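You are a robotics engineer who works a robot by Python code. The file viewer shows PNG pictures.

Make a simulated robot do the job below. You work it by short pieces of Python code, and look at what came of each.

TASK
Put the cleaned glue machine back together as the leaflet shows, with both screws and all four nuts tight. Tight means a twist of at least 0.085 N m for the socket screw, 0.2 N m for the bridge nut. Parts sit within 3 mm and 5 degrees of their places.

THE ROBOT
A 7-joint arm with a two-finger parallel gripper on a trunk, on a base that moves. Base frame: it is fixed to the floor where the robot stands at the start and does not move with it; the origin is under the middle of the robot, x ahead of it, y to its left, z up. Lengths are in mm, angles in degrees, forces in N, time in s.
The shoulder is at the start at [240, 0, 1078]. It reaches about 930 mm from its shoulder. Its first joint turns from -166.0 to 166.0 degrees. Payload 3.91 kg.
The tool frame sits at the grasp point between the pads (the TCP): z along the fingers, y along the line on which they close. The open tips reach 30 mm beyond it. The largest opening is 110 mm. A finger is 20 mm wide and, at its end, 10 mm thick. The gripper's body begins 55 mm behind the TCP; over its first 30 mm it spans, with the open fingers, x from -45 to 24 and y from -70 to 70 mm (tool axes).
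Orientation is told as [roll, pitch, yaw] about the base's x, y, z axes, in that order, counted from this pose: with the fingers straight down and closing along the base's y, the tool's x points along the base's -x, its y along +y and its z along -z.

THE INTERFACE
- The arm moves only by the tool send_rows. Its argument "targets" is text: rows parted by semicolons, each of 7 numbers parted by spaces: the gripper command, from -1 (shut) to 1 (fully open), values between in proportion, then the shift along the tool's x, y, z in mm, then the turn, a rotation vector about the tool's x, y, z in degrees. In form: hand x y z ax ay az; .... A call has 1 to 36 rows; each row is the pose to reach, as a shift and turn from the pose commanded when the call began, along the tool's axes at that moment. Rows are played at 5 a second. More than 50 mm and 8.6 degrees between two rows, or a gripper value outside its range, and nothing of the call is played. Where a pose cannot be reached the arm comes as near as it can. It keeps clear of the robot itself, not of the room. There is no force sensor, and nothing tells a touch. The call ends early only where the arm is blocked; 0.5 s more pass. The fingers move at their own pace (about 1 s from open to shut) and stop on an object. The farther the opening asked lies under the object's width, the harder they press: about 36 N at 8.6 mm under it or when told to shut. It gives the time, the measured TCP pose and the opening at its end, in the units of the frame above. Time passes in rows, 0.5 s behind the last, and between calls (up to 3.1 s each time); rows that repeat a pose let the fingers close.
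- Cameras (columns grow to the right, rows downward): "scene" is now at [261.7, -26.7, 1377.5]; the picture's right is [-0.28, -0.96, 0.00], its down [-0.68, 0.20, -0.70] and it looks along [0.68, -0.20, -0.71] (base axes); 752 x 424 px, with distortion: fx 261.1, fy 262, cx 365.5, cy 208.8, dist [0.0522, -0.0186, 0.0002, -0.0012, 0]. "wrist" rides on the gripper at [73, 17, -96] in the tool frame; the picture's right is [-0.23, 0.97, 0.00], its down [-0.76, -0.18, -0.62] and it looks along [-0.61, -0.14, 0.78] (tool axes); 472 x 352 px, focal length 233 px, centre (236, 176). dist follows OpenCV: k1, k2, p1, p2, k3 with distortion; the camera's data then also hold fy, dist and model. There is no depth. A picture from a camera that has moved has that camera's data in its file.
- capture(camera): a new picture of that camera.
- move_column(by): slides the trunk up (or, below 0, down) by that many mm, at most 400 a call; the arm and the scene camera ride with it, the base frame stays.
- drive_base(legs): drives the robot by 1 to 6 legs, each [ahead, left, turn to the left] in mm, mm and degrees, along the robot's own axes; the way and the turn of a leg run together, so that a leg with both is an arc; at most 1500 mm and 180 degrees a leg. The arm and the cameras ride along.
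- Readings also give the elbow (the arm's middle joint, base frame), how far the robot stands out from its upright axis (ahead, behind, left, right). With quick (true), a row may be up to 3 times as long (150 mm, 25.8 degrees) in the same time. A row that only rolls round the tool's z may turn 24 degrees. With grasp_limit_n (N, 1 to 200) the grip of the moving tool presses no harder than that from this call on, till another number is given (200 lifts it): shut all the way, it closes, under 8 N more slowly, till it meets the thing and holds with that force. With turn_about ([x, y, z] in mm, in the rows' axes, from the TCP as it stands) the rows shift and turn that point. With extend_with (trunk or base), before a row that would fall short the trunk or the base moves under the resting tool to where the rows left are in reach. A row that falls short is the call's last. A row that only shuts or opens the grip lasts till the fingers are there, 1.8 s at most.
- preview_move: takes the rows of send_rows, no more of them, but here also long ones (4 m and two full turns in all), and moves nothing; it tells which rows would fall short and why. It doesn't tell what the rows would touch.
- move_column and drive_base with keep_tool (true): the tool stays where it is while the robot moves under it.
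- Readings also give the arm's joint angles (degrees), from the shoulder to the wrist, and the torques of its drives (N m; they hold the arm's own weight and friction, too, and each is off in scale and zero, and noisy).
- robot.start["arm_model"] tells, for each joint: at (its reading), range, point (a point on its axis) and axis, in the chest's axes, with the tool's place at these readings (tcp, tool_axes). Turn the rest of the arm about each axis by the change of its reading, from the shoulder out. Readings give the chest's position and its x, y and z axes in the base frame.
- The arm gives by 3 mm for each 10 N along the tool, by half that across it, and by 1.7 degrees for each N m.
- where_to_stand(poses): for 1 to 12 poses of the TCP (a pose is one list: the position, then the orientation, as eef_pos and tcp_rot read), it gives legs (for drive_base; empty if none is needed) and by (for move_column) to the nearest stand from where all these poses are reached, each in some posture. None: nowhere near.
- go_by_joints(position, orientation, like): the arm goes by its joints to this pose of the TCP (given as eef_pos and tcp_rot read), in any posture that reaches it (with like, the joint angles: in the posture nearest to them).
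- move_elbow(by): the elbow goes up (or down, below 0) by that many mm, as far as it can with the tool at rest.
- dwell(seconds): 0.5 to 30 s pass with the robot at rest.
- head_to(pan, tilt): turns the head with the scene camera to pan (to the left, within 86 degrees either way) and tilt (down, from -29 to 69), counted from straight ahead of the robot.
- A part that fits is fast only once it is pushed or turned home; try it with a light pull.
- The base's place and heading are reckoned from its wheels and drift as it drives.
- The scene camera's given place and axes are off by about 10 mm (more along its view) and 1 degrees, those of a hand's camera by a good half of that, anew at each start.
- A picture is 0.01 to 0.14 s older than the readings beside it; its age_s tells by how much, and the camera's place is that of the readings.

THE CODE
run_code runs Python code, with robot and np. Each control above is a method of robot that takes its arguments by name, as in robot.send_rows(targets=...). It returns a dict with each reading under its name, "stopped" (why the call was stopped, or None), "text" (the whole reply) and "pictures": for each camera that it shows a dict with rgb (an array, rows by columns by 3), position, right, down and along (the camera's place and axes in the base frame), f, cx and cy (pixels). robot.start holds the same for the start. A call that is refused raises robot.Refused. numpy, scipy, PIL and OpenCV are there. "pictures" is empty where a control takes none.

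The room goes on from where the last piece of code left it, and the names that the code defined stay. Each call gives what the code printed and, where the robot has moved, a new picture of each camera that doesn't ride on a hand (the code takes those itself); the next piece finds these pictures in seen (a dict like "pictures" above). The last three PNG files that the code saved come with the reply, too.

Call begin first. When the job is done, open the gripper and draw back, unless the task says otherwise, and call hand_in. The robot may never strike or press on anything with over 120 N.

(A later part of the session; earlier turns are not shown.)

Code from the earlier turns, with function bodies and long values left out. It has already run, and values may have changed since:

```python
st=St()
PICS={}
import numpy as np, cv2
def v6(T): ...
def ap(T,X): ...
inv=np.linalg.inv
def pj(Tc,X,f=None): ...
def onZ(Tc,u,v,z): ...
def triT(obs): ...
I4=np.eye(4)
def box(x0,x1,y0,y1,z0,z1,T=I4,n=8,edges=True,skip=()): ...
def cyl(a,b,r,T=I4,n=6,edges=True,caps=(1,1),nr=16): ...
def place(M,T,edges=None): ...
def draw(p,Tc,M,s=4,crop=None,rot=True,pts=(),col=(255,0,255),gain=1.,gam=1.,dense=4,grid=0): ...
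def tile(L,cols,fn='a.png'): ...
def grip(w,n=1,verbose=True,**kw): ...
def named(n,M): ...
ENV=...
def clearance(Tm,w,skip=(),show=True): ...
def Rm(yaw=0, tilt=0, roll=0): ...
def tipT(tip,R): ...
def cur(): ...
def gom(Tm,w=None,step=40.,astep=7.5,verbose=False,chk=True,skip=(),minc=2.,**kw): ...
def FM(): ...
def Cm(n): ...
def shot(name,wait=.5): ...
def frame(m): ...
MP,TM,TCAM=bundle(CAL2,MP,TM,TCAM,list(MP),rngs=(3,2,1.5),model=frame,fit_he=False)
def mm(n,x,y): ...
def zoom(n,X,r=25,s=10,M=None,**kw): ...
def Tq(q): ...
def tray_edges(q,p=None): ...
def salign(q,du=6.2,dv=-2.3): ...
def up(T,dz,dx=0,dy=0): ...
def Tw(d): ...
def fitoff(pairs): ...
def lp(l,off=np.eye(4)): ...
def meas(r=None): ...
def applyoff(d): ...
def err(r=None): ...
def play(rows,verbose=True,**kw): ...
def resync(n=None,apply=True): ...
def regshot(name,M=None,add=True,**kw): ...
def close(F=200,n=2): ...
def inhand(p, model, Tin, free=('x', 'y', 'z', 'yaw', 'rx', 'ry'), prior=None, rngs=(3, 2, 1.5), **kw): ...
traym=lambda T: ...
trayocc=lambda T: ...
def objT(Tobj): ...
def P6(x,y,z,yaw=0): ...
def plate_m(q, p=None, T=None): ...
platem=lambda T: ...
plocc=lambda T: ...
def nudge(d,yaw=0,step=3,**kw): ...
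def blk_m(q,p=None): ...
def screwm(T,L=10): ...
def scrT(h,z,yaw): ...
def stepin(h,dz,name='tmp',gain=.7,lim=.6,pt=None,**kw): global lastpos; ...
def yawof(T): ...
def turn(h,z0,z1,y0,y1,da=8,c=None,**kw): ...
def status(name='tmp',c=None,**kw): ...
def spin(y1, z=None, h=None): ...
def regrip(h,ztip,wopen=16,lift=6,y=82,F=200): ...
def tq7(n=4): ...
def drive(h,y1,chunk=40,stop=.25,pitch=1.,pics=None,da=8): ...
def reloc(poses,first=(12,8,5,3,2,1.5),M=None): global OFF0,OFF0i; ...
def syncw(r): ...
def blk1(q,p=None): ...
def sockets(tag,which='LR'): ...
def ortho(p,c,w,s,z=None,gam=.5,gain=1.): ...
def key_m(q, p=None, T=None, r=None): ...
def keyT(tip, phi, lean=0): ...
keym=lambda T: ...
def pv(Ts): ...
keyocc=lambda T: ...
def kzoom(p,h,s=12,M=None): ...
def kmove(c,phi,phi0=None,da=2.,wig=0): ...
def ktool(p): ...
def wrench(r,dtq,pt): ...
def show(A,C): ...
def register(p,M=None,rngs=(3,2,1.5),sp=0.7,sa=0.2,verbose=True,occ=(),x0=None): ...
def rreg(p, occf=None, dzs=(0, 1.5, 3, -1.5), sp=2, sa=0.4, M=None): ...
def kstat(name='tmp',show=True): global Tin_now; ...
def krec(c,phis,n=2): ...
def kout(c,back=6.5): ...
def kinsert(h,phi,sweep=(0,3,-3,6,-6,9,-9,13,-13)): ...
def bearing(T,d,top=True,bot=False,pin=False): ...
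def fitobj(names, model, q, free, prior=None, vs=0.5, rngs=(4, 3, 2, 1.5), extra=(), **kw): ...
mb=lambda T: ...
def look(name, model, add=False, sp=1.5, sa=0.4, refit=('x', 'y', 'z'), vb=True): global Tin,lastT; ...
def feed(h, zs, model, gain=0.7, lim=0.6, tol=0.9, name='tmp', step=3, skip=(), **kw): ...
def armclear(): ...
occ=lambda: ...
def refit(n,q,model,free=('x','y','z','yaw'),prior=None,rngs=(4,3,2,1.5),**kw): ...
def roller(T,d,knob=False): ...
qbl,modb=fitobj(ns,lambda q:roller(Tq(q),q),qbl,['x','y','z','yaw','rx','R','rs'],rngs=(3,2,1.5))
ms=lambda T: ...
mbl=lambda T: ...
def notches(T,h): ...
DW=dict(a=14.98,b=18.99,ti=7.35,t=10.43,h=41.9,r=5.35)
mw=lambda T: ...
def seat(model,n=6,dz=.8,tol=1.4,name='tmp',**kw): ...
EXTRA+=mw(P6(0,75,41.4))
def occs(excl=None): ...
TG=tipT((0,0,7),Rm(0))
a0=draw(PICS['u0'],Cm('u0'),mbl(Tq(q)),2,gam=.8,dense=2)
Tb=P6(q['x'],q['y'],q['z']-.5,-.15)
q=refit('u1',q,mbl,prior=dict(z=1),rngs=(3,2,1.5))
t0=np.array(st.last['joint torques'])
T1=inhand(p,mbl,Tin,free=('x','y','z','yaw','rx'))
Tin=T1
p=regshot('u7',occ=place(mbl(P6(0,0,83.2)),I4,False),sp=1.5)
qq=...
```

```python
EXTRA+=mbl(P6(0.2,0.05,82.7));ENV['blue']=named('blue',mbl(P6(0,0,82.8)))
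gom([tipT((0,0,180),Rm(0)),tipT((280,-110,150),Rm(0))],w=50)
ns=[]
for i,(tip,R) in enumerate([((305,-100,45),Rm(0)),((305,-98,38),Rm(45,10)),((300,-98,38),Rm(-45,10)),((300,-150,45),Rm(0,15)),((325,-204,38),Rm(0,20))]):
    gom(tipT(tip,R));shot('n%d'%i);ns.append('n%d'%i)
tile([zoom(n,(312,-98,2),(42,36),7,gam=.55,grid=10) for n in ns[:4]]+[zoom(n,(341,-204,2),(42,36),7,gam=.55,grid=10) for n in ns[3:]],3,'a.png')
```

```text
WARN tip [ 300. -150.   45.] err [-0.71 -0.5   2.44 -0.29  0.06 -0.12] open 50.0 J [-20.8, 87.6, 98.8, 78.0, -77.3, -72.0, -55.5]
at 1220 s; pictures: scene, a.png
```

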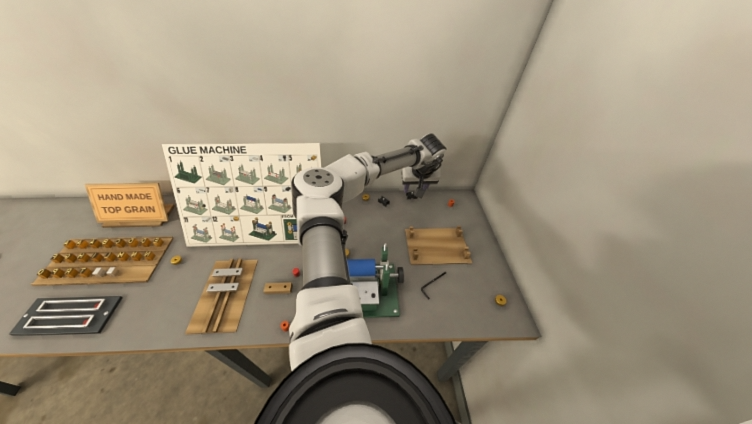

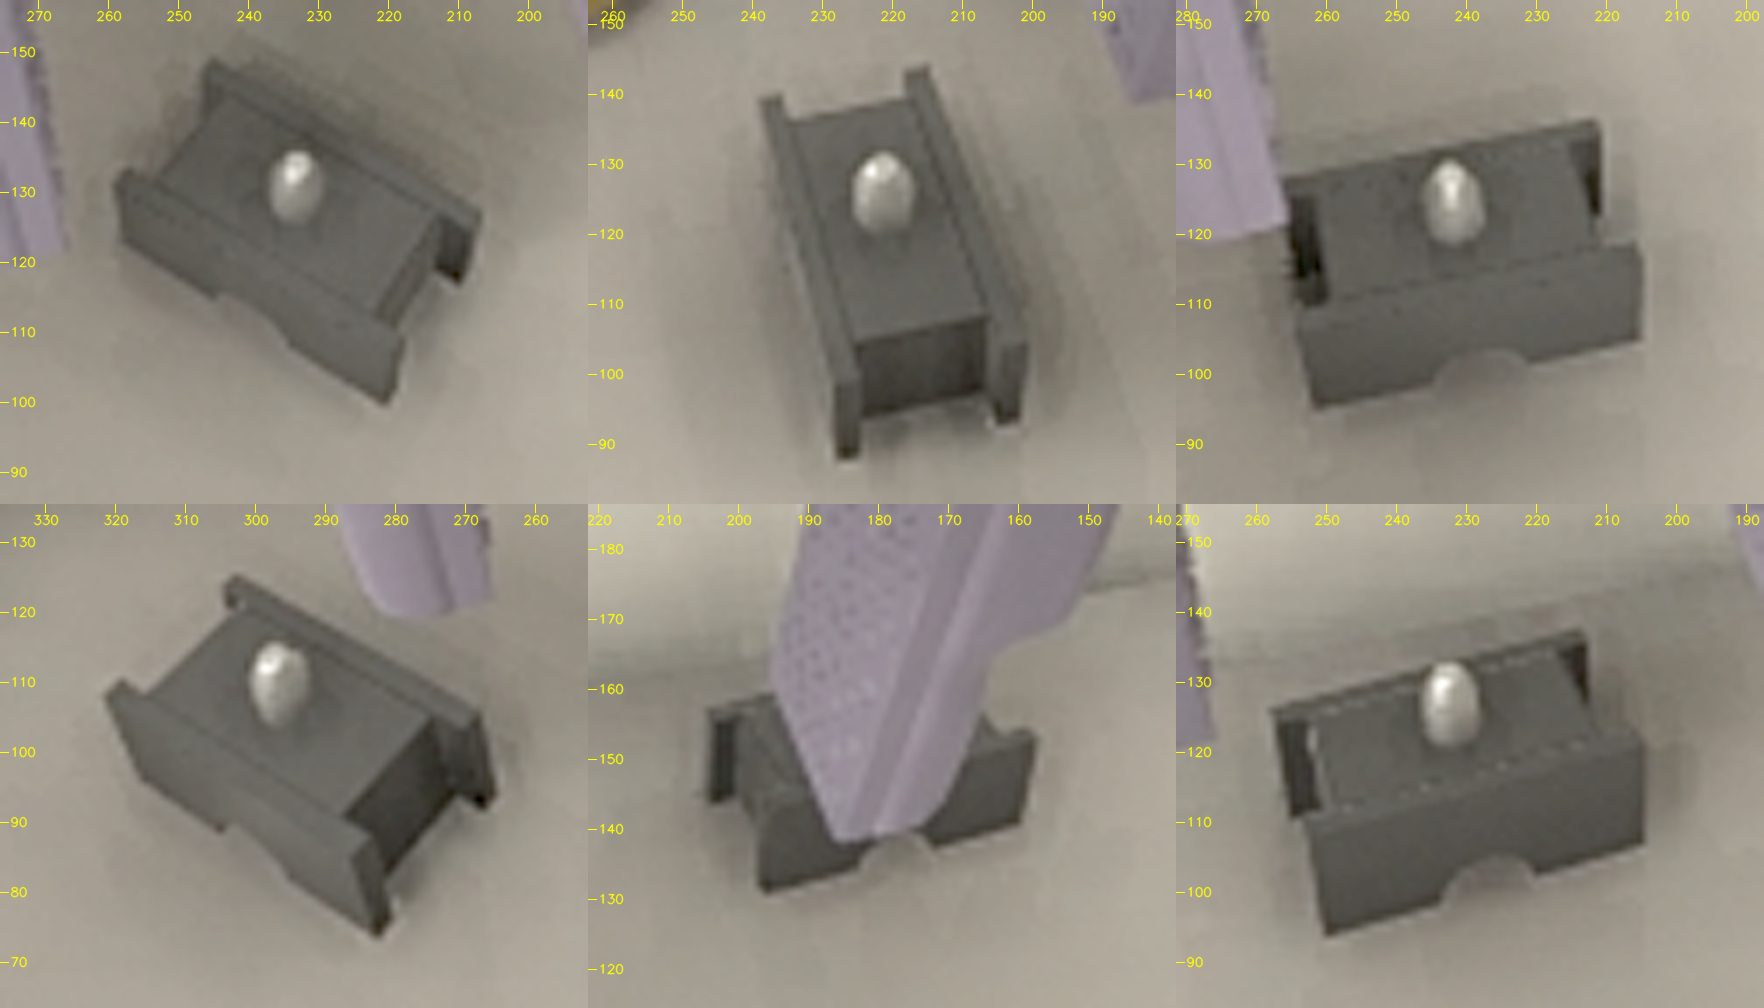

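```python
def blackM(T,d):
    M=bearing(T,d,False,True);h=d['h']
    M+=[cyl((0,0,h),(0,0,h+d['ph']),d['pr'],T,n=2,caps=(1,0),nr=10)]
    return M
X,_=triT([(Cm('n0'),233.3,128.5),(Cm('n1'),221.3,124),(Cm('n2'),241.7,122),(Cm('n3'),296.3,107)]);print(X,_)
q=dict(x=X[0],y=X[1],z=-10,yaw=47,ph=4,pr=3,**DW);q['h']=16
q,mod=fitobj(ns[:4],lambda q:blackM(Tq(q),q),q,['x','y','z','yaw','a','b','ti','t','h','pr'],prior=dict(z=.3,a=.2,b=.2,ti=.2,t=.2,yaw=5),thr=3)
Xt,_=triT([(Cm('n0'),233,134.3),(Cm('n1'),221.3,130),(Cm('n2'),242.3,129),(Cm('n3'),297,114.3)]);print('pin top',Xt,_)
DK={k:q[k] for k in('a','b','ti','t','h','r','ph','pr')};qk1={k:q[k] for k in('x','y','z','yaw')}
L=[zoom(n,(312,-98,2),(42,36),7,M=mod(q,PICS[n]),gam=.55,dense=2) for n in ns[:4]]
DK.update(a=14.95,b=18.95,ti=7.42,t=10.42);mk=lambda T:blackM(T,DK)
c=onZ(Cm('n4'),232.5,123.5,-10+DK['h']);qk2=refit('n4',dict(x=c[0],y=c[1],z=-10,yaw=93),mk,thr=3)
L.append(zoom('n4',(341,-204,2),(42,36),7,M=mk(Tq(qk2)),gam=.55,dense=2));tile(L,3,'a.png')
```

```text
[313.58 -98.41   6.72] [1.08, 0.27, 1.52, 0.45]
n 272 med 0.12 x=314.09(0.31) y=-98.89(0.26) z=-9.96(0.28) yaw=44.39(0.12) a=14.89(0.07) b=18.95(0.06) ti=7.39(0.06) t=10.29(0.05) h=15.78(0.15) pr=2.83(0.06) x0=0.99(0.30) y0=-0.72(0.26) z0=0.83(0.41) x1=-0.30(0.30) y1=0.40(0.29) z1=0.18(0.37) x2=-0.98(0.29) y2=0.16(0.31) z2=-1.26(0.36) x3=0.30(0.32) y3=0.15(0.27) z3=0.38(0.36)
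pin top [313.95 -98.97  14.61] [1.36, 0.55, 1.51, 0.6]
n 75 med 0.14 x=341.05(0.23) y=-202.99(0.06) z=-10.05(0.24) yaw=93.83(0.28)
at 1220 s; pictures: a.png
```

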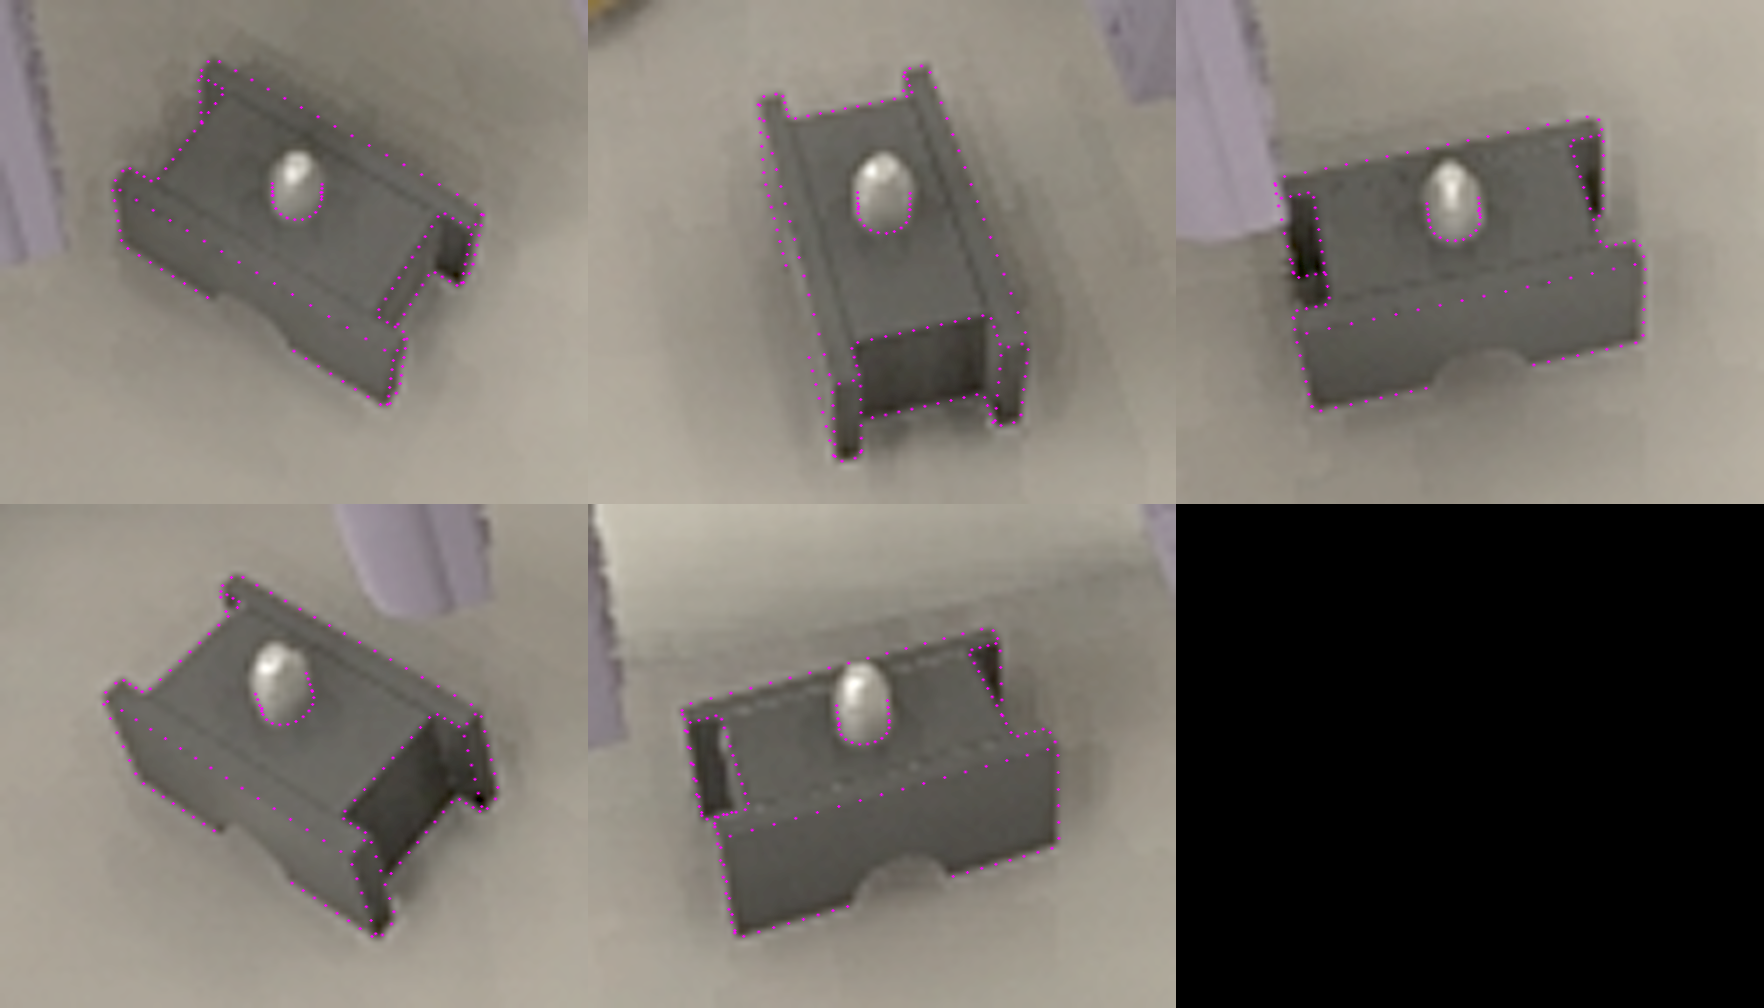

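```python
TG=tipT((0,0,8.7),Rm(0,10));q=qk1;Tb=Tq(q)
ENV['black1']=named('black1',[box(-19,19,-10.5,10.5,0,16,Tb)]);ENV['black2']=named('black2',[box(-19,19,-10.5,10.5,0,25,Tq(qk2))])
clearance(Tb@TG,36);clearance(P6(0,-75,83)@TG,26)
print(pv([tipT((200,-100,190),Rm(0)),P6(0,-75,165)@TG,P6(0,-75,83)@TG]))
gom([tipT((310,-180,55),Rm(0,18)),up(Tb@TG,45)],w=36);gom(up(Tb@TG,22));shot('n5');q=refit('n5',q,mk,rngs=(3,2,1.5),thr=3);Tb=P6(q['x'],q['y'],q['z']-.4,q['yaw'])
a0=zoom('n5',Tb[:3,3]+[0,0,12],(60,50),6,M=mk(Tq(q)),dense=2,gam=.6)
gom(up(Tb@TG,6),step=8);gom(Tb@TG,step=3);shot('n6');q2=refit('n6',q,mk,rngs=(3,2,1.5),prior=dict(z=1),thr=3);print(err(),st.last['joint torques'])
tile([a0,zoom('n6',Tb[:3,3]+[0,0,12],(60,50),6,M=mk(Tq(q2)),dense=2,gam=.6)],2,'a.png')
```

```text
clear [(7.0, 'fL', 'table'), (7.0, 'fR', 'table'), (17.9, 'body', 'wallB'), (23.6, 'j6', 'wallB')]
clear [(2.0, 'fL', 'blue'), (3.9, 'fR', 'blue'), (28.3, 'body', 'stud'), (38.7, 'conn', 'stud')]
every row is in reach
n 77 med 0.15 x=314.29(0.16) y=-98.66(0.11) z=-10.00(0.25) yaw=44.20(0.18)
n 71 med 0.13 x=314.35(0.26) y=-98.92(0.17) z=-10.83(0.35) yaw=44.04(0.19)
[-0.37  0.17  0.76 -0.16 -0.21  0.21] [-0.65, 17.46, -8.93, 0.32, 0.16, -0.01, 0.03]
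at 1226 s; pictures: scene, a.png
```

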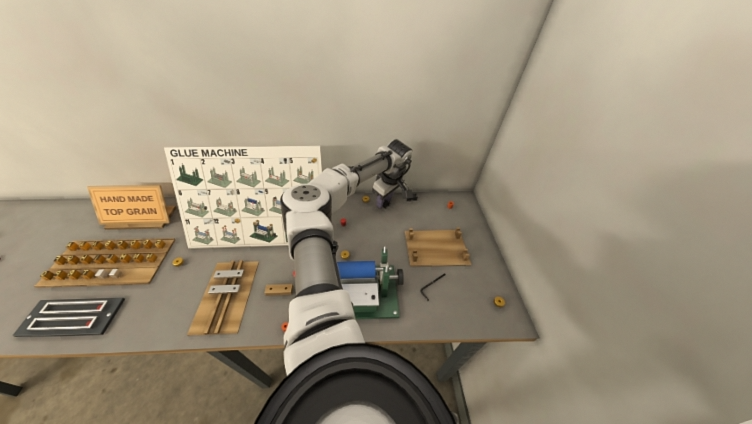

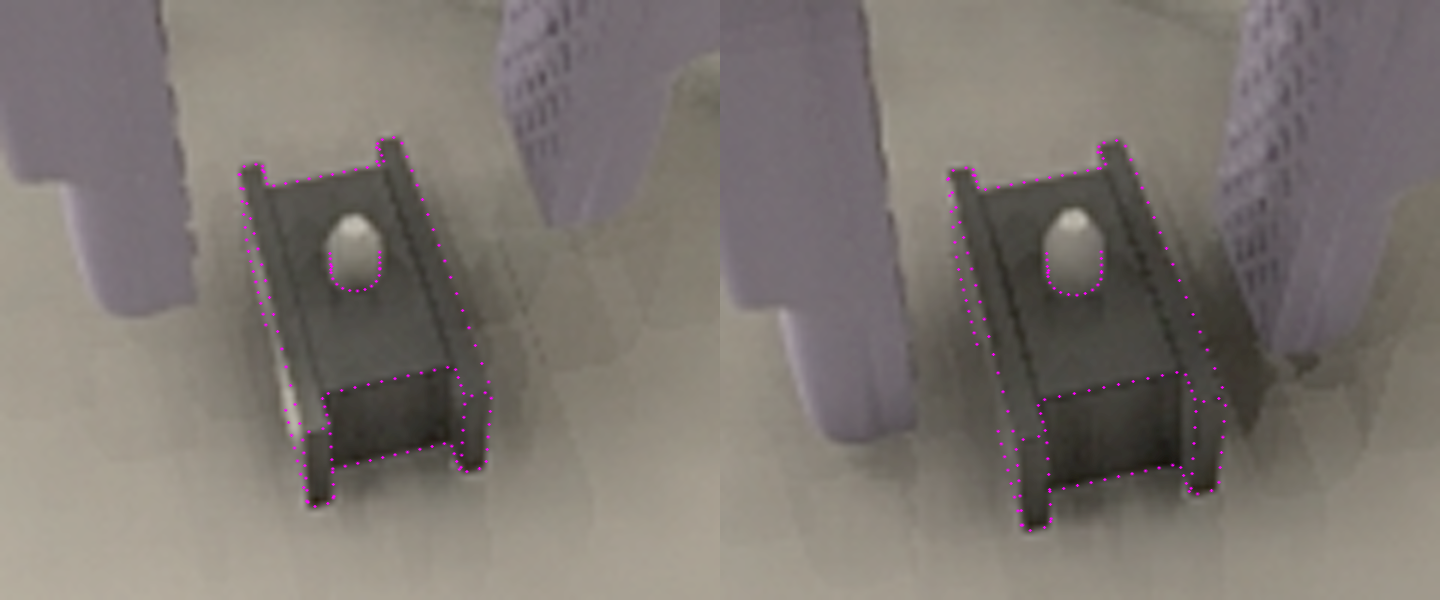

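```python
nudge([0,0,-1.3],step=1);T0=cur();close();del ENV['black1'];gom(up(cur(),6),step=3);gom(up(cur(),50,-10),step=15);p=shot('n7')
Tin=inhand(p,mk,inv(T0)@P6(q2['x'],q2['y'],-10.5,q2['yaw']),prior=dict(x=1,y=.5,z=.4,yaw=.2,rx=.2,ry=.3),thr=3);print(v6(TG@Tin),st.last['opening'])
assert st.last['opening']>18
u,v=pj(TCAM,ap(Tin,[0,0,12]));a0=draw(p,TCAM,mk(Tin),7,(u-55,v-50,u+55,v+50),dense=2,gam=.6)
gom([objT(P6(250,-90,170,30)),objT(P6(0,-75,165,0))],verbose=True);armclear()
gom(objT(P6(0,-75,126,0)),step=15);p=look('n8',mk,refit=('x','y','z'))
p=feed((0,-75),[123,121.5],mk,name='n9',gain=.6,tol=1.4)
tile([a0,zoom('n9',lastT[:3,3]+[0,0,10],(55,50),7,M=FM()+mk(lastT),gam=.7,dense=2)],2,'a.png')
```

```text
closed 19.7 err [ 0.77 -0.25 -0.54 -0.16 -0.21  0.21]
n 57 med 0.16 x=0.12(0.23) y=0.03(0.08) z=0.25(0.27) yaw=0.08(0.15) rx=-0.09(0.18) ry=-0.17(0.27)
[-0.02 -0.2   1.45 -0.09 -0.17 -0.07] 19.7
 tip [  0.04 -74.81 172.25] err [-0.43 -0.5  -1.22 -0.09 -0.01  0.17] open 19.7 J [-53.7, 94.6, 83.0, 139.8, -88.7, -89.7, -82.0]
elbow [-125.33  277.28  395.96] forearm axis to stud 260.0
obj [ -0.04 -75.41 126.51  -0.09  -0.05   0.2 ] cmd [ -0. -75. 126.] slip [ 0.05  0.    0.05 -0.   -0.    0.  ] tq [-0.62, 9.8, -8.41, -0.35, 0.1, 0.0]
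obj [  0.17 -75.22 122.59  -0.1   -0.03   0.21] cmd [  0.02 -74.75 122.49] slip [-0.02  0.05  0.12 -0.   -0.    0.  ] tq [-0.76, 9.69, -8.36, -0.32, 0.16, 0.05]
obj [  0.09 -75.26 121.56  -0.09  -0.04   0.18] cmd [ -0.08 -74.62 121.19] slip [-0.03  0.04  0.11 -0.   -0.    0.  ] tq [-0.75, 9.61, -8.64, -0.29, 0.15, 0.03]
at 1237 s; pictures: scene, a.png
```

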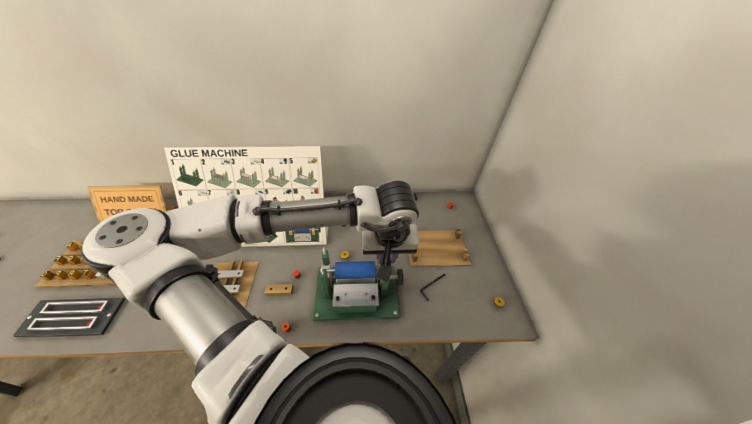

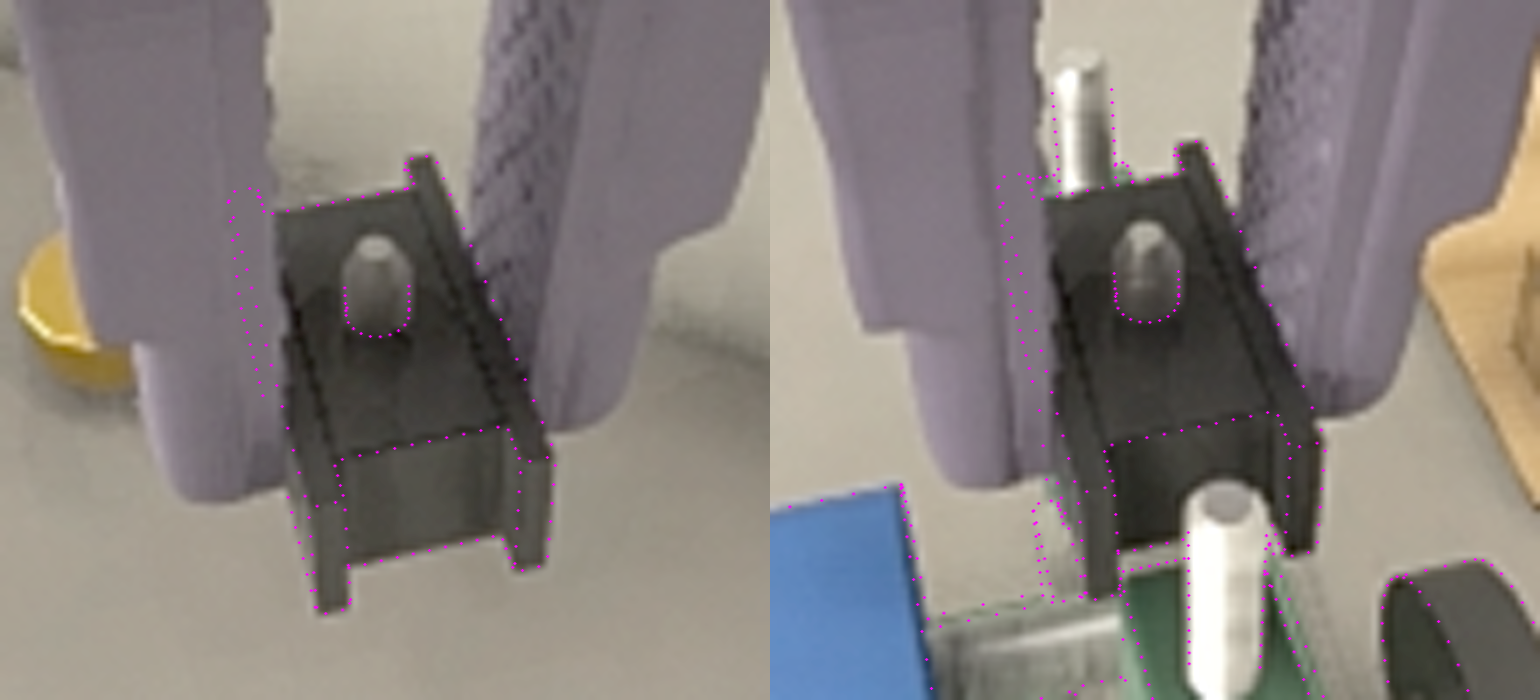

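```python
p=feed((0,-75),[120,118.5,116.5,113],mk,name='n10',gain=.3,tol=1.2)
if lastT[2,3]<114.5: p=feed((0,-75),[104,94,88,85],mk,name='n10',gain=.1,tol=1.2)
if lastT[2,3]<86: p=seat(mk,name='n10')
tile([zoom('n10',lastT[:3,3]+[0,0,10],(60,50),7,gam=.7),zoom('n10',lastT[:3,3]+[0,0,10],(60,50),7,M=FM()+mk(lastT),gam=.7,dense=2)],2,'a.png')
```

```text
obj [ -0.11 -75.29 119.5   -0.13  -0.23   0.11] cmd [ -0.1  -74.54 119.64] slip [ 0.06  0.    0.04 -0.   -0.    0.  ] tq [-0.3, 9.35, -8.34, -0.12, 0.11, -0.02]
obj [ -0.03 -75.27 118.53  -0.17  -0.17   0.11] cmd [ -0.07 -74.45 118.39] slip [ 0.05 -0.02  0.02 -0.   -0.    0.  ] tq [-0.56, 9.41, -8.58, 0.17, 0.16, 0.04]
obj [  0.5  -75.21 116.45  -0.14  -0.21   0.13] cmd [ -0.06 -74.37 116.37] slip [ 0.05  0.02  0.04 -0.   -0.    0.  ] tq [-0.52, 9.16, -8.14, 0.86, -0.32, 0.03]
obj [  0.64 -75.24 113.    -0.11  -0.16   0.17] cmd [ -0.21 -74.31 112.9 ] slip [ 0.02  0.02  0.06 -0.   -0.    0.  ] tq [-0.34, 9.42, -7.29, 1.11, -0.75, -0.08]
obj [  0.76 -75.48 103.93  -0.15  -0.15   0.15] cmd [ -0.28 -74.29 103.89] slip [ 0.13 -0.02 -0.03 -0.   -0.    0.  ] tq [-0.08, 8.94, -7.14, 1.43, -0.82, -0.05]
obj [  0.65 -75.32  94.21  -0.18  -0.15   0.15] cmd [ -0.35 -74.24  93.93] slip [ 0.09 -0.    0.03 -0.   -0.    0.  ] tq [-0.3, 9.0, -7.08, 1.74, -0.81, -0.07]
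obj [  0.48 -75.11  88.31  -0.2   -0.18   0.13] cmd [ -0.42 -74.21  87.82] slip [-0.04  0.04  0.04 -0.   -0.    0.  ] tq [-0.35, 9.13, -6.98, 1.74, -0.79, -0.05]
obj [  0.69 -75.1   85.35  -0.17  -0.29   0.12] cmd [ -0.47 -74.2   84.67] slip [ 0.22 -0.09  0.14 -0.   -0.    0.  ] tq [-0.48, 8.98, -7.33, 2.02, -0.84, -0.06]
obj [  0.86 -75.06  84.44  -0.15  -0.27   0.13] cmd [ -0.47 -74.2   83.87] slip [ 0.36 -0.09  0.14 -0.   -0.    0.  ] tq [-0.64, 8.89, -6.96, 1.97, -0.91, -0.08]
obj [  0.61 -75.01  83.4   -0.16  -0.26   0.11] cmd [ -0.47 -74.2   83.07] slip [ 0.15 -0.13  0.12 -0.   -0.    0.  ] tq [-0.25, 8.98, -6.87, 2.12, -0.94, -0.06]
obj [  0.92 -74.98  82.85  -0.21  -0.29   0.1 ] cmd [ -0.47 -74.2   82.27] slip [ 0.47 -0.12  0.08 -0.   -0.    0.  ] tq [-0.4, 8.96, -6.69, 2.02, -1.03, -0.11]
obj [  0.95 -75.    82.82  -0.23  -0.27   0.09] cmd [ -0.47 -74.2   81.47] slip [ 0.48 -0.12  0.08 -0.   -0.    0.  ] tq [-0.4, 8.89, -6.32, 2.03, -1.1, -0.09]
obj [  0.94 -75.03  82.78  -0.21  -0.31   0.1 ] cmd [ -0.47 -74.2   80.67] slip [ 0.47 -0.12  0.07 -0.   -0.    0.  ] tq [-0.34, 9.03, -5.35, 2.03, -1.26, -0.04]
at 1251 s; pictures: scene, a.png
```

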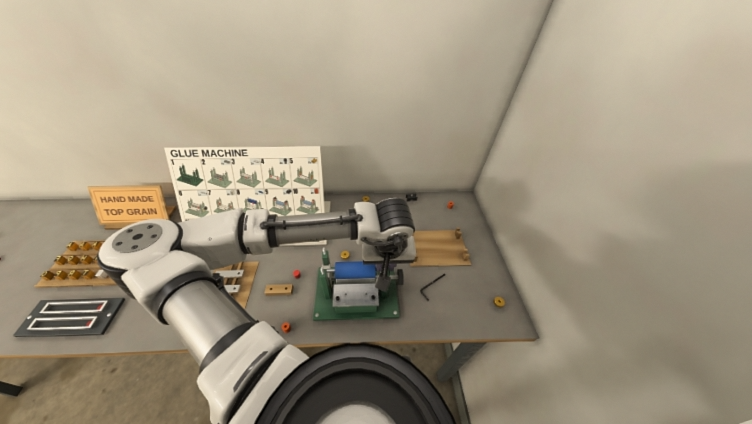

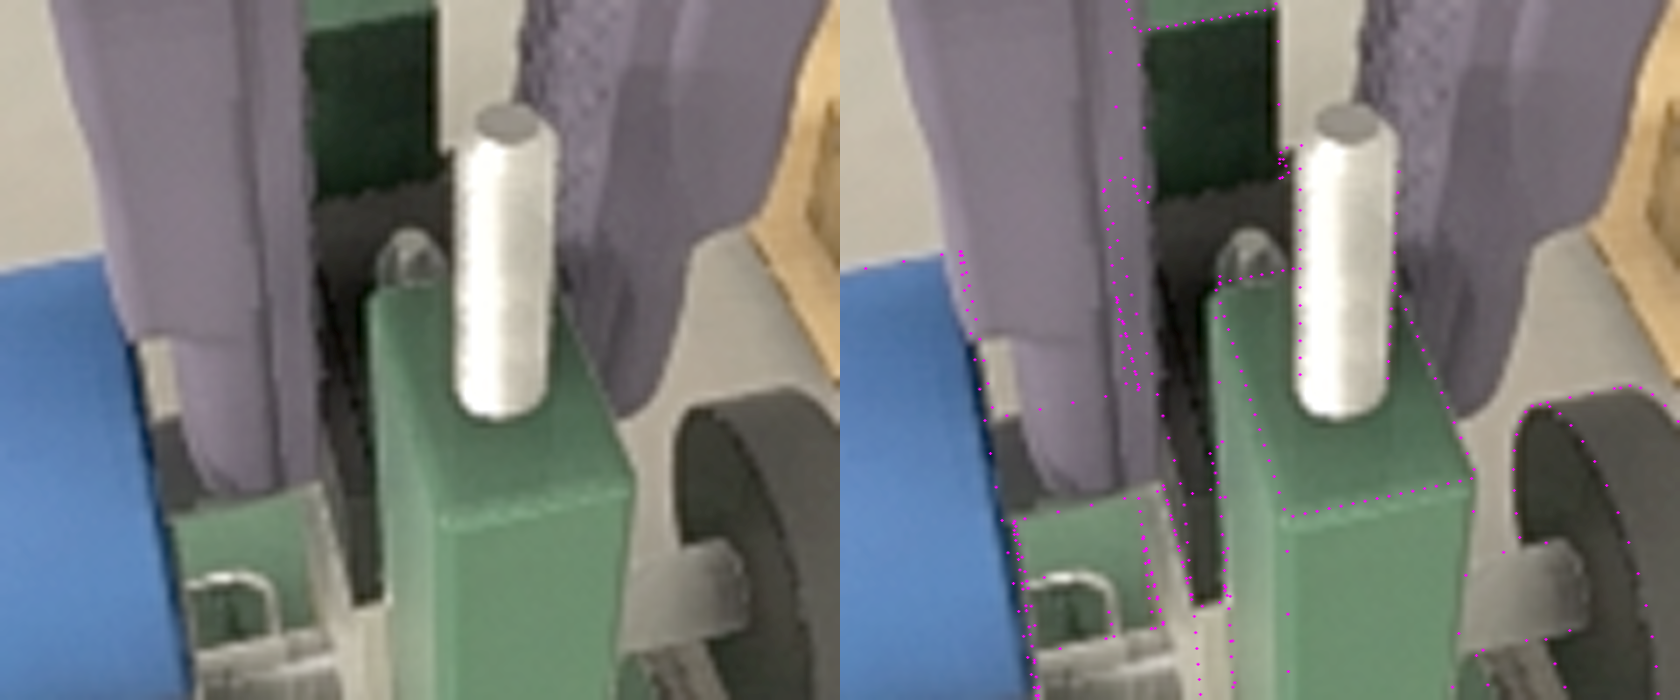

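```python
nudge([1.0,-.1,2.2],step=1,minc=.3);print(st.last['joint torques']);grip(25,2);gom(up(cur(),25),step=5,minc=.3);gom(up(cur(),70),step=20)
ENV['blackR']=named('blackR',[box(-19,19,-64.5,-85.5,83,99),cyl((0,-75,99),(0,-75,108),3)])
gom(tipT((0,-70,150),Rm(0)),w=60);p=regshot('n11',occ=place(mk(P6(0,-75,83)),I4,False))
qq,mod=fitobj(['n11'],lambda q:mk(Tq(q)),dict(x=0,y=-75,z=83,yaw=0),['x','y','z','yaw'],extra=occs(),rngs=(2,1.5),prior=dict(x=.3,y=.3),thr=3)
a0=zoom('n11',(0,-75,100),(55,50),7,M=FM()+mk(P6(0,-75,83)),gam=.7,dense=2)
q=qk2;Tb=Tq(q);TE=P6(0,0,0,-90)@tipT((2,0,6),Rm(0,18))
del ENV['black2'];clearance(Tb@TE,54)
gom([tipT((0,-70,180),Rm(0)),tipT((280,-190,150),Rm(0,18)),up(Tb@TE,28)],w=54);shot('n12');q=refit('n12',q,mk,rngs=(3,2,1.5),thr=3)
tile([a0,zoom('n12',Tb[:3,3]+[0,0,12],(65,50),7,M=mk(Tq(q)),dense=2,gam=.6)],2,'a.png')
```

```text
[0.09, 9.19, -8.3, 1.15, -0.54, -0.13, 0.1]
open 25.1 err [1.87 1.43 0.69]
reg n 511 med 0.25 dtip [ 0.45 -0.81 -0.65] drot [-0.19  0.06 -0.03] sd [0.11 0.09 0.11]
n 54 med 0.29 x=0.30(0.25) y=-74.74(0.09) z=83.14(0.60) yaw=-0.12(0.24)
clear [(2.9, 'fL', 'table'), (2.9, 'fR', 'table'), (17.6, 'conn', 'wallB'), (33.3, 'j6', 'wallB')]
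n 68 med 0.13 x=342.52(0.21) y=-203.40(0.05) z=-9.56(0.24) yaw=93.70(0.26)
at 1261 s; pictures: scene, a.png
```

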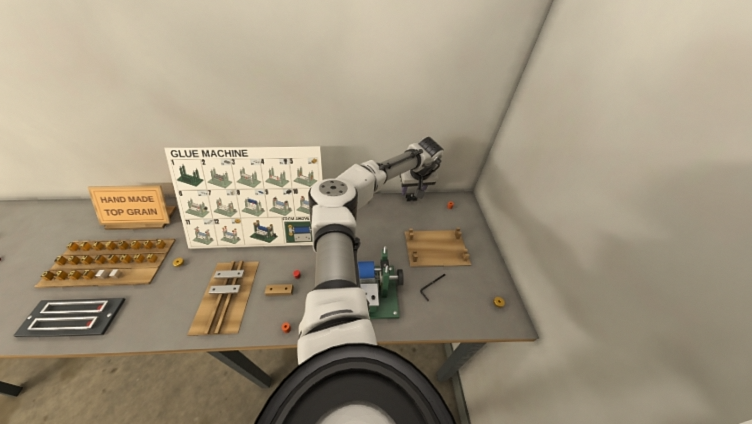

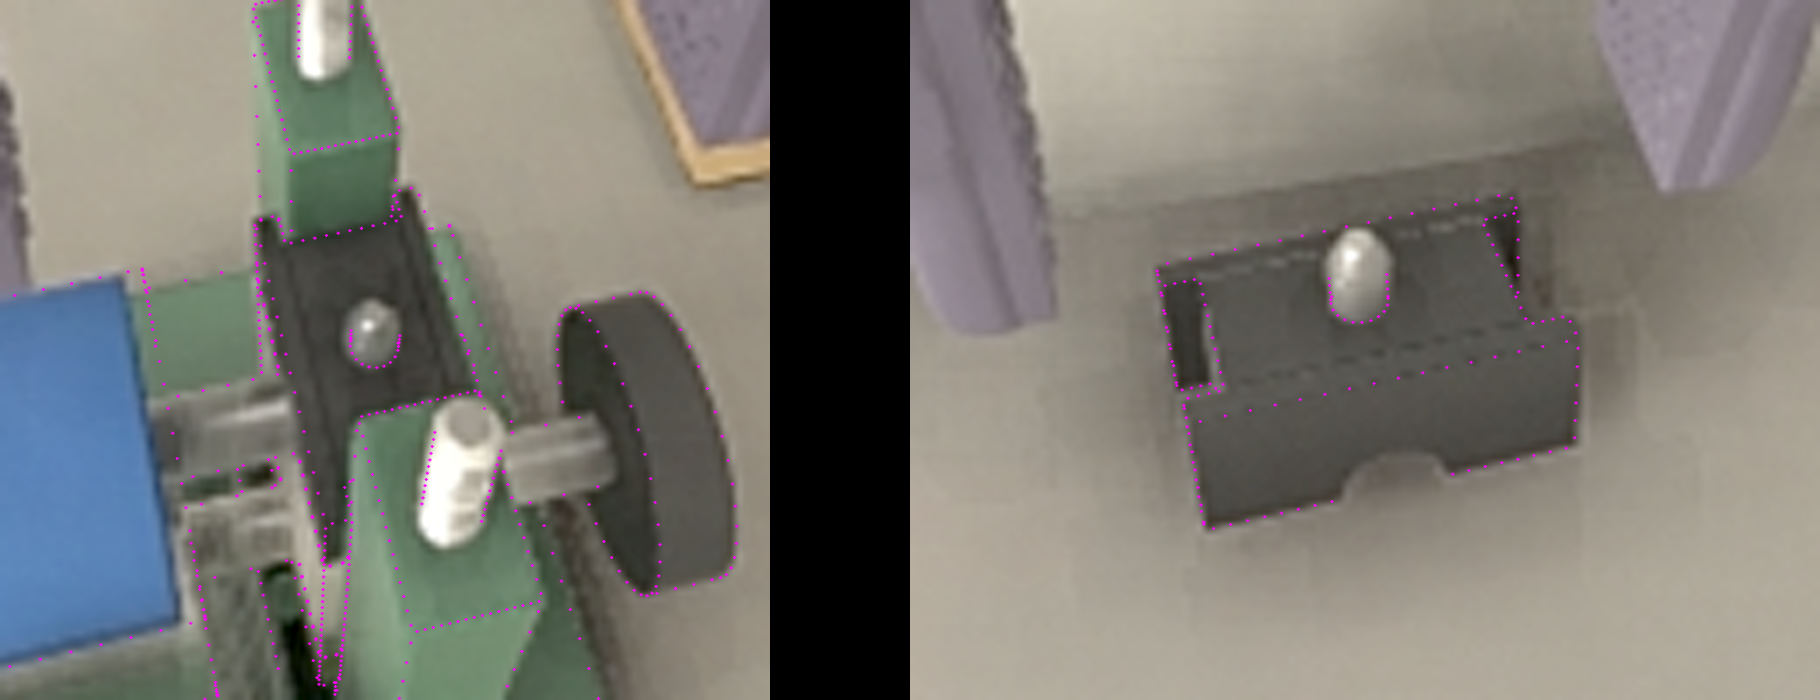

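```python
isblue=lambda m:abs(m['T'][2,3]-82.7)<.01
FM0=[m for m in FM() if not isblue(m)]
for n in['u7','n8','n9','n10','n11']:
    p=PICS[n];ex=occs(isblue)+([m for m in place(mk(p['Tm']@p['Ti']),I4,False) if m['k'] in('box','cyl')] if 'Ti' in p else [])
    print(n,end=' ');qq,mod=fitobj([n],lambda q:mbl(Tq(q)),dict(x=0,y=.8,z=82.7,yaw=0,rx=0),['x','y','z'],extra=ex,rngs=(3,2,1.5),prior=dict(x=.3,z=.3))
tile([zoom(n,(0,-55,95),(50,40),8,M=FM(),gam=.7,dense=2) for n in['n9','n10','n11']]+[zoom('n10',(0,-55,95),(50,40),8,gam=.7)],2,'a.png')
```

```text
u7 n 76 med 0.17 x=0.39(0.08) y=0.13(0.08) z=82.48(0.17)
n8 n 80 med 0.24 x=0.28(0.08) y=0.25(0.08) z=82.71(0.13)
n9 n 77 med 0.15 x=0.32(0.08) y=0.19(0.08) z=82.75(0.13)
n10 n 58 med 0.12 x=0.20(0.08) y=0.05(0.08) z=82.86(0.10)
n11 n 86 med 0.15 x=0.22(0.07) y=2.48(0.07) z=82.77(0.15)
at 1261 s; pictures: a.png
```

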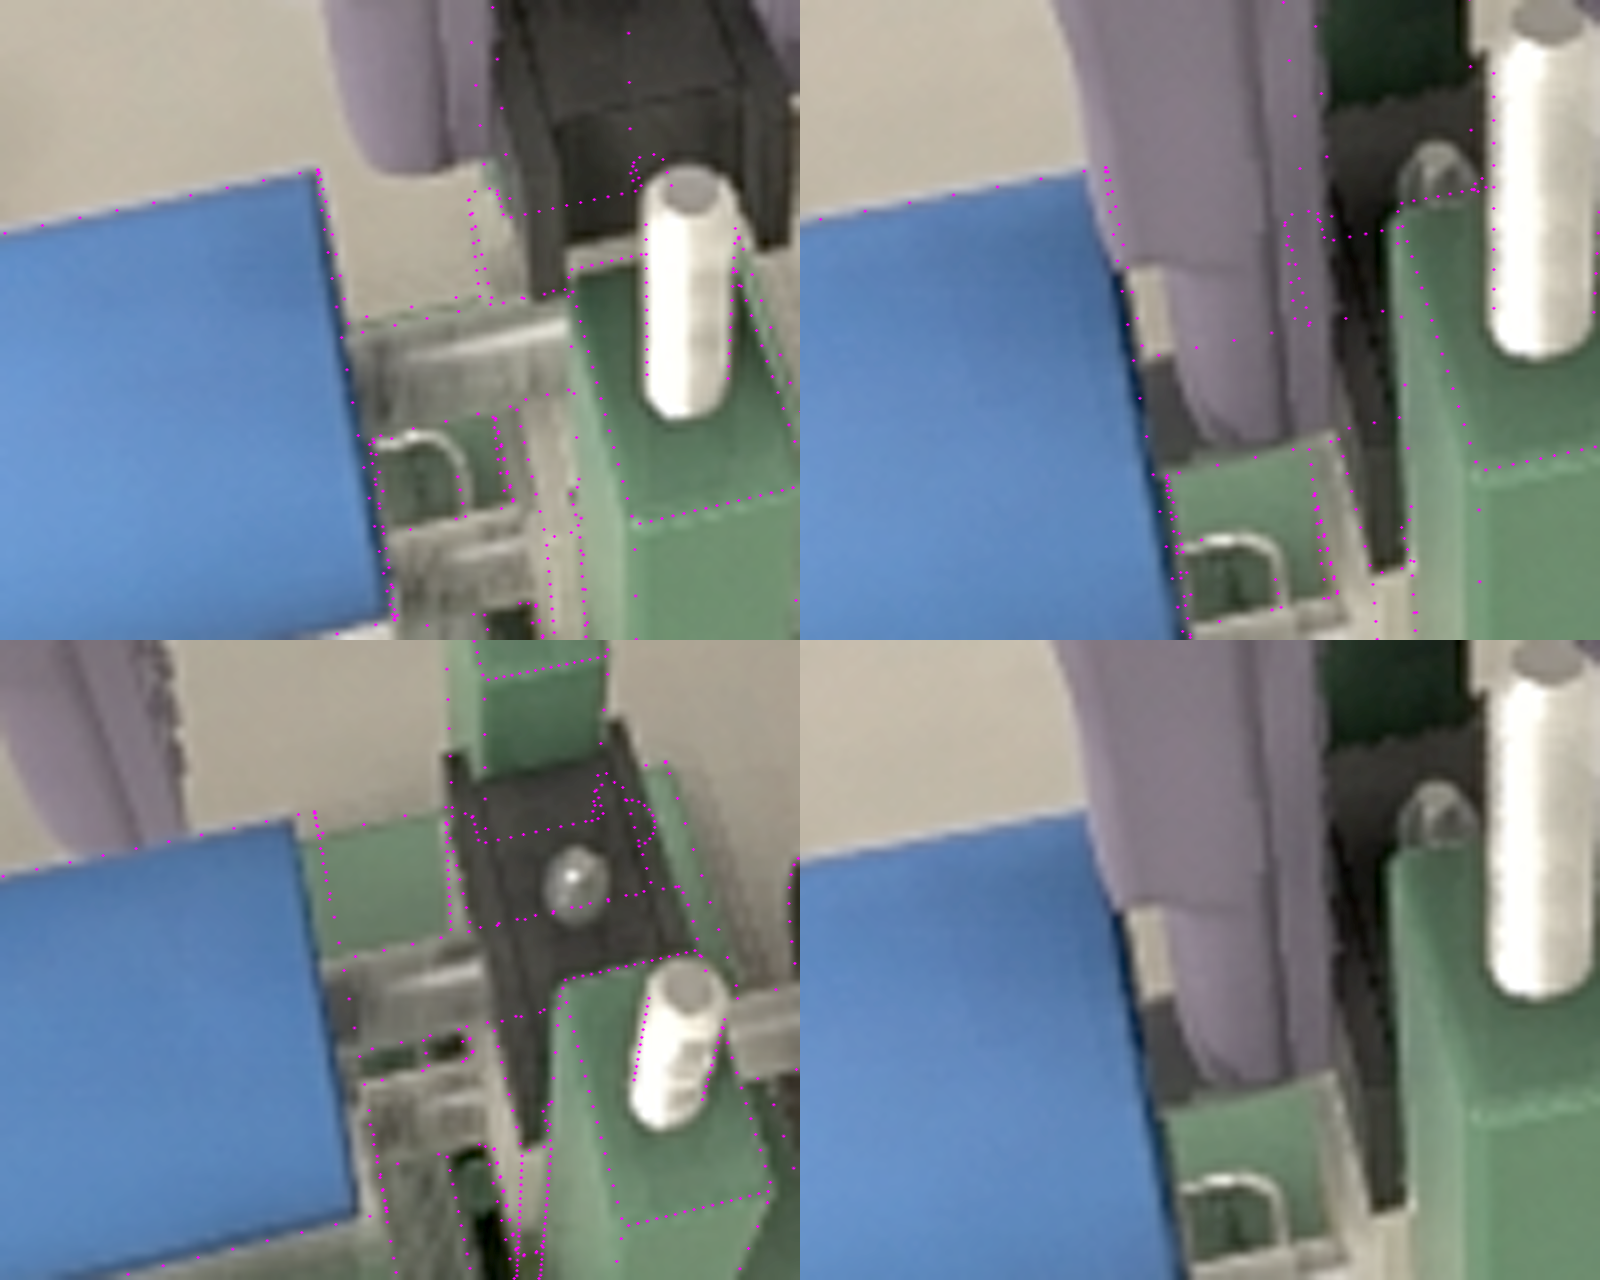

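```python
TE=P6(0,0,0,-90)@tipT((1.5,0,6.5),Rm(0,18))
Tb=P6(q['x'],q['y'],-10.2,q['yaw']);gom(up(Tb@TE,8),step=8);gom(Tb@TE,step=3);shot('n13');q2=refit('n13',q,mk,rngs=(3,2,1.5),prior=dict(z=.5),thr=3);print(err(),st.last['joint torques'])
assert abs(q2['x']-q['x'])<1.5 and abs(q2['y']-q['y'])<1.5
a0=zoom('n13',Tb[:3,3]+[0,0,12],(65,50),6,M=mk(Tq(q2)),dense=2,gam=.6)
T0=cur();close(20);gom(up(cur(),5),step=2);p=shot('n14')
Tin=inhand(p,mk,inv(T0)@Tq(q2),prior=dict(x=1,y=1,z=.4,yaw=.5,rx=.5,ry=.3),thr=3);print(v6(TE@Tin),st.last['opening'])
u,v=pj(TCAM,ap(Tin,[0,0,12]));tile([a0,draw(p,TCAM,mk(Tin),6,(u-65,v-50,u+65,v+50),dense=2,gam=.6)],2,'a.png')
```

```text
n 66 med 0.14 x=340.39(0.26) y=-203.11(0.05) z=-9.26(0.25) yaw=94.15(0.27)
[ 0.54 -1.3  -1.62 -0.1   0.06 -0.17] [-0.56, 17.66, -8.55, 0.2, 0.29, 0.23, 0.04]
Traceback (most recent call last):
  File "code156", line 3, in <module>
    assert abs(q2['x']-q['x'])<1.5 and abs(q2['y']-q['y'])<1.5
           ^^^^^^^^^^^^^^^^^^^^^^^^^^^^^^^^^^^^^^^^^^^^^^^^^^^
AssertionError
at 1264 s; pictures: scene
```

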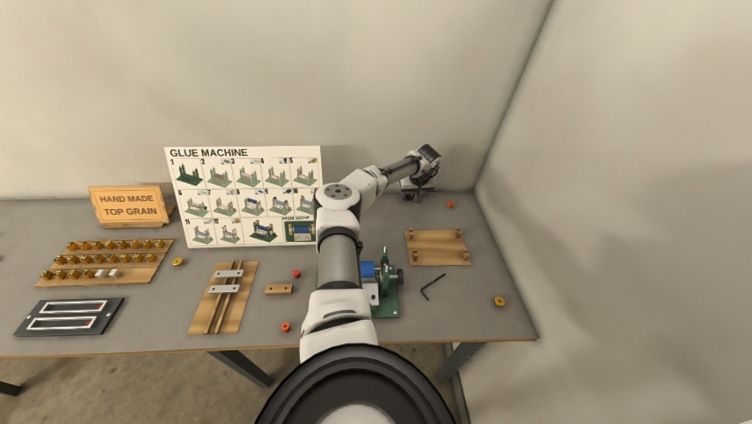

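```python
a0=zoom('n13',Tb[:3,3]+[0,0,12],(65,50),6,M=mk(Tq(q2)),dense=2,gam=.6)
Tb=P6(q2['x']+.4,q2['y'],-9.6,q2['yaw']-.2);gom(Tb@TE,step=2);shot('n13b');q3=refit('n13b',q2,mk,rngs=(3,2,1.5),prior=dict(z=.5),thr=3);print(err())
tile([a0,zoom('n13b',Tb[:3,3]+[0,0,12],(65,50),6,M=mk(Tq(q3)),dense=2,gam=.6)],2,'a.png')
```

```text
n 66 med 0.14 x=340.66(0.27) y=-203.07(0.05) z=-8.82(0.25) yaw=93.75(0.28)
[-0.13 -1.04 -1.31 -0.   -0.03  0.11]
at 1265 s; pictures: scene, a.png
```

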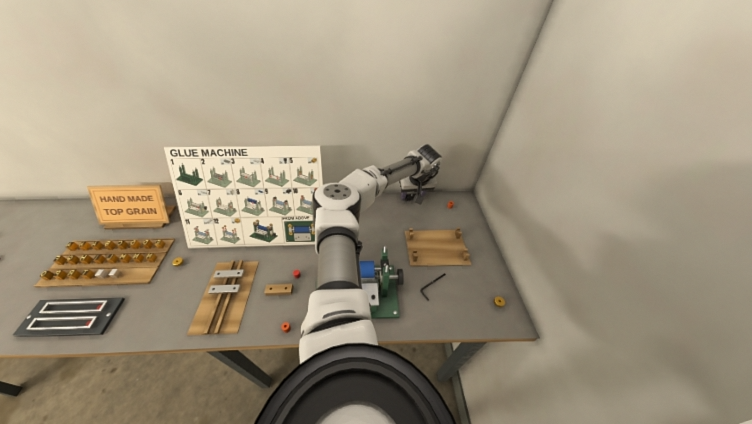

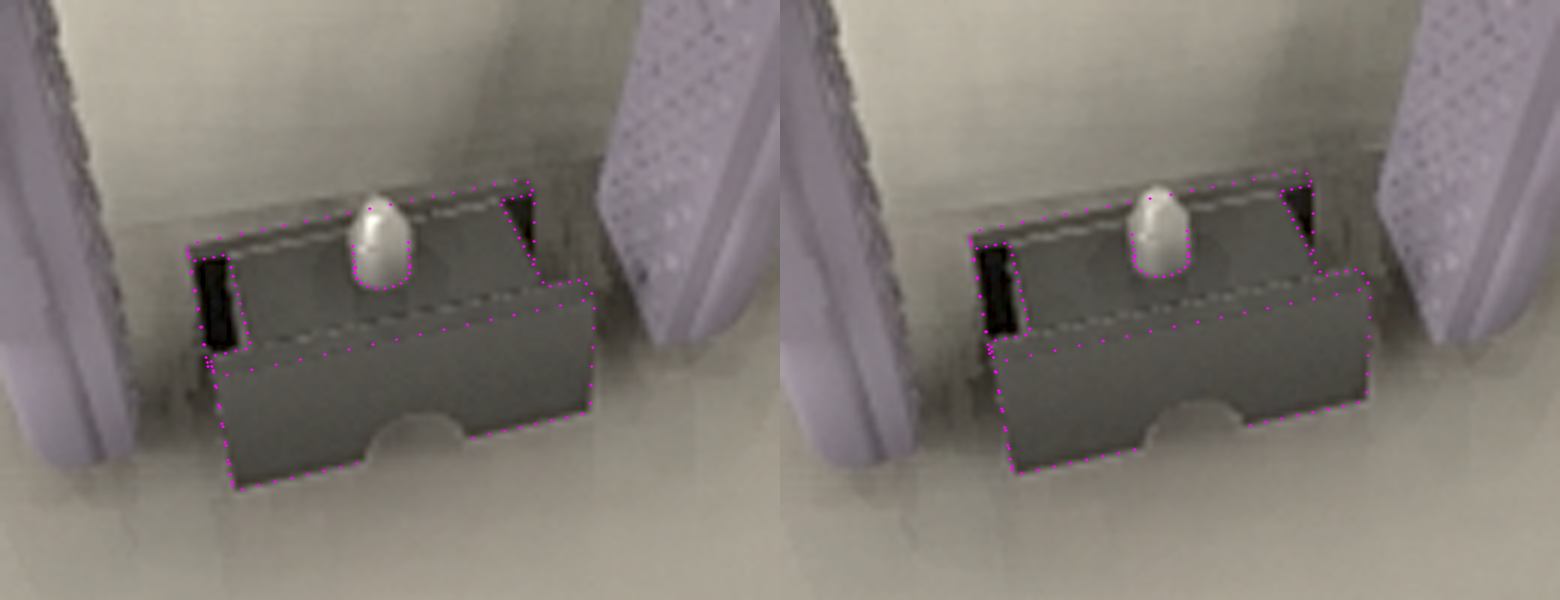

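```python
T0=cur();close(20);gom(up(cur(),5),step=2);p=shot('n14')
Tin=inhand(p,mk,inv(T0)@Tq(q3),prior=dict(x=1,y=1,z=.4,yaw=.5,rx=.5,ry=.3),thr=3);print(v6(TE@Tin),st.last['opening'])
u,v=pj(TCAM,ap(Tin,[0,0,12]));tile([draw(p,TCAM,mk(Tin),6,(u-65,v-50,u+65,v+50),dense=2,gam=.6)],2,'a.png')
```

```text
closed 37.4 err [-0.13 -1.04 -1.41 -0.   -0.03  0.11]
n 47 med 0.13 x=-0.06(0.12) y=0.12(0.35) z=0.05(0.29) yaw=0.09(0.36) rx=0.27(0.40) ry=0.10(0.26)
[-0.02  0.25  0.83  0.27  0.1  -0.11] 37.4
at 1268 s; pictures: scene, a.png
```

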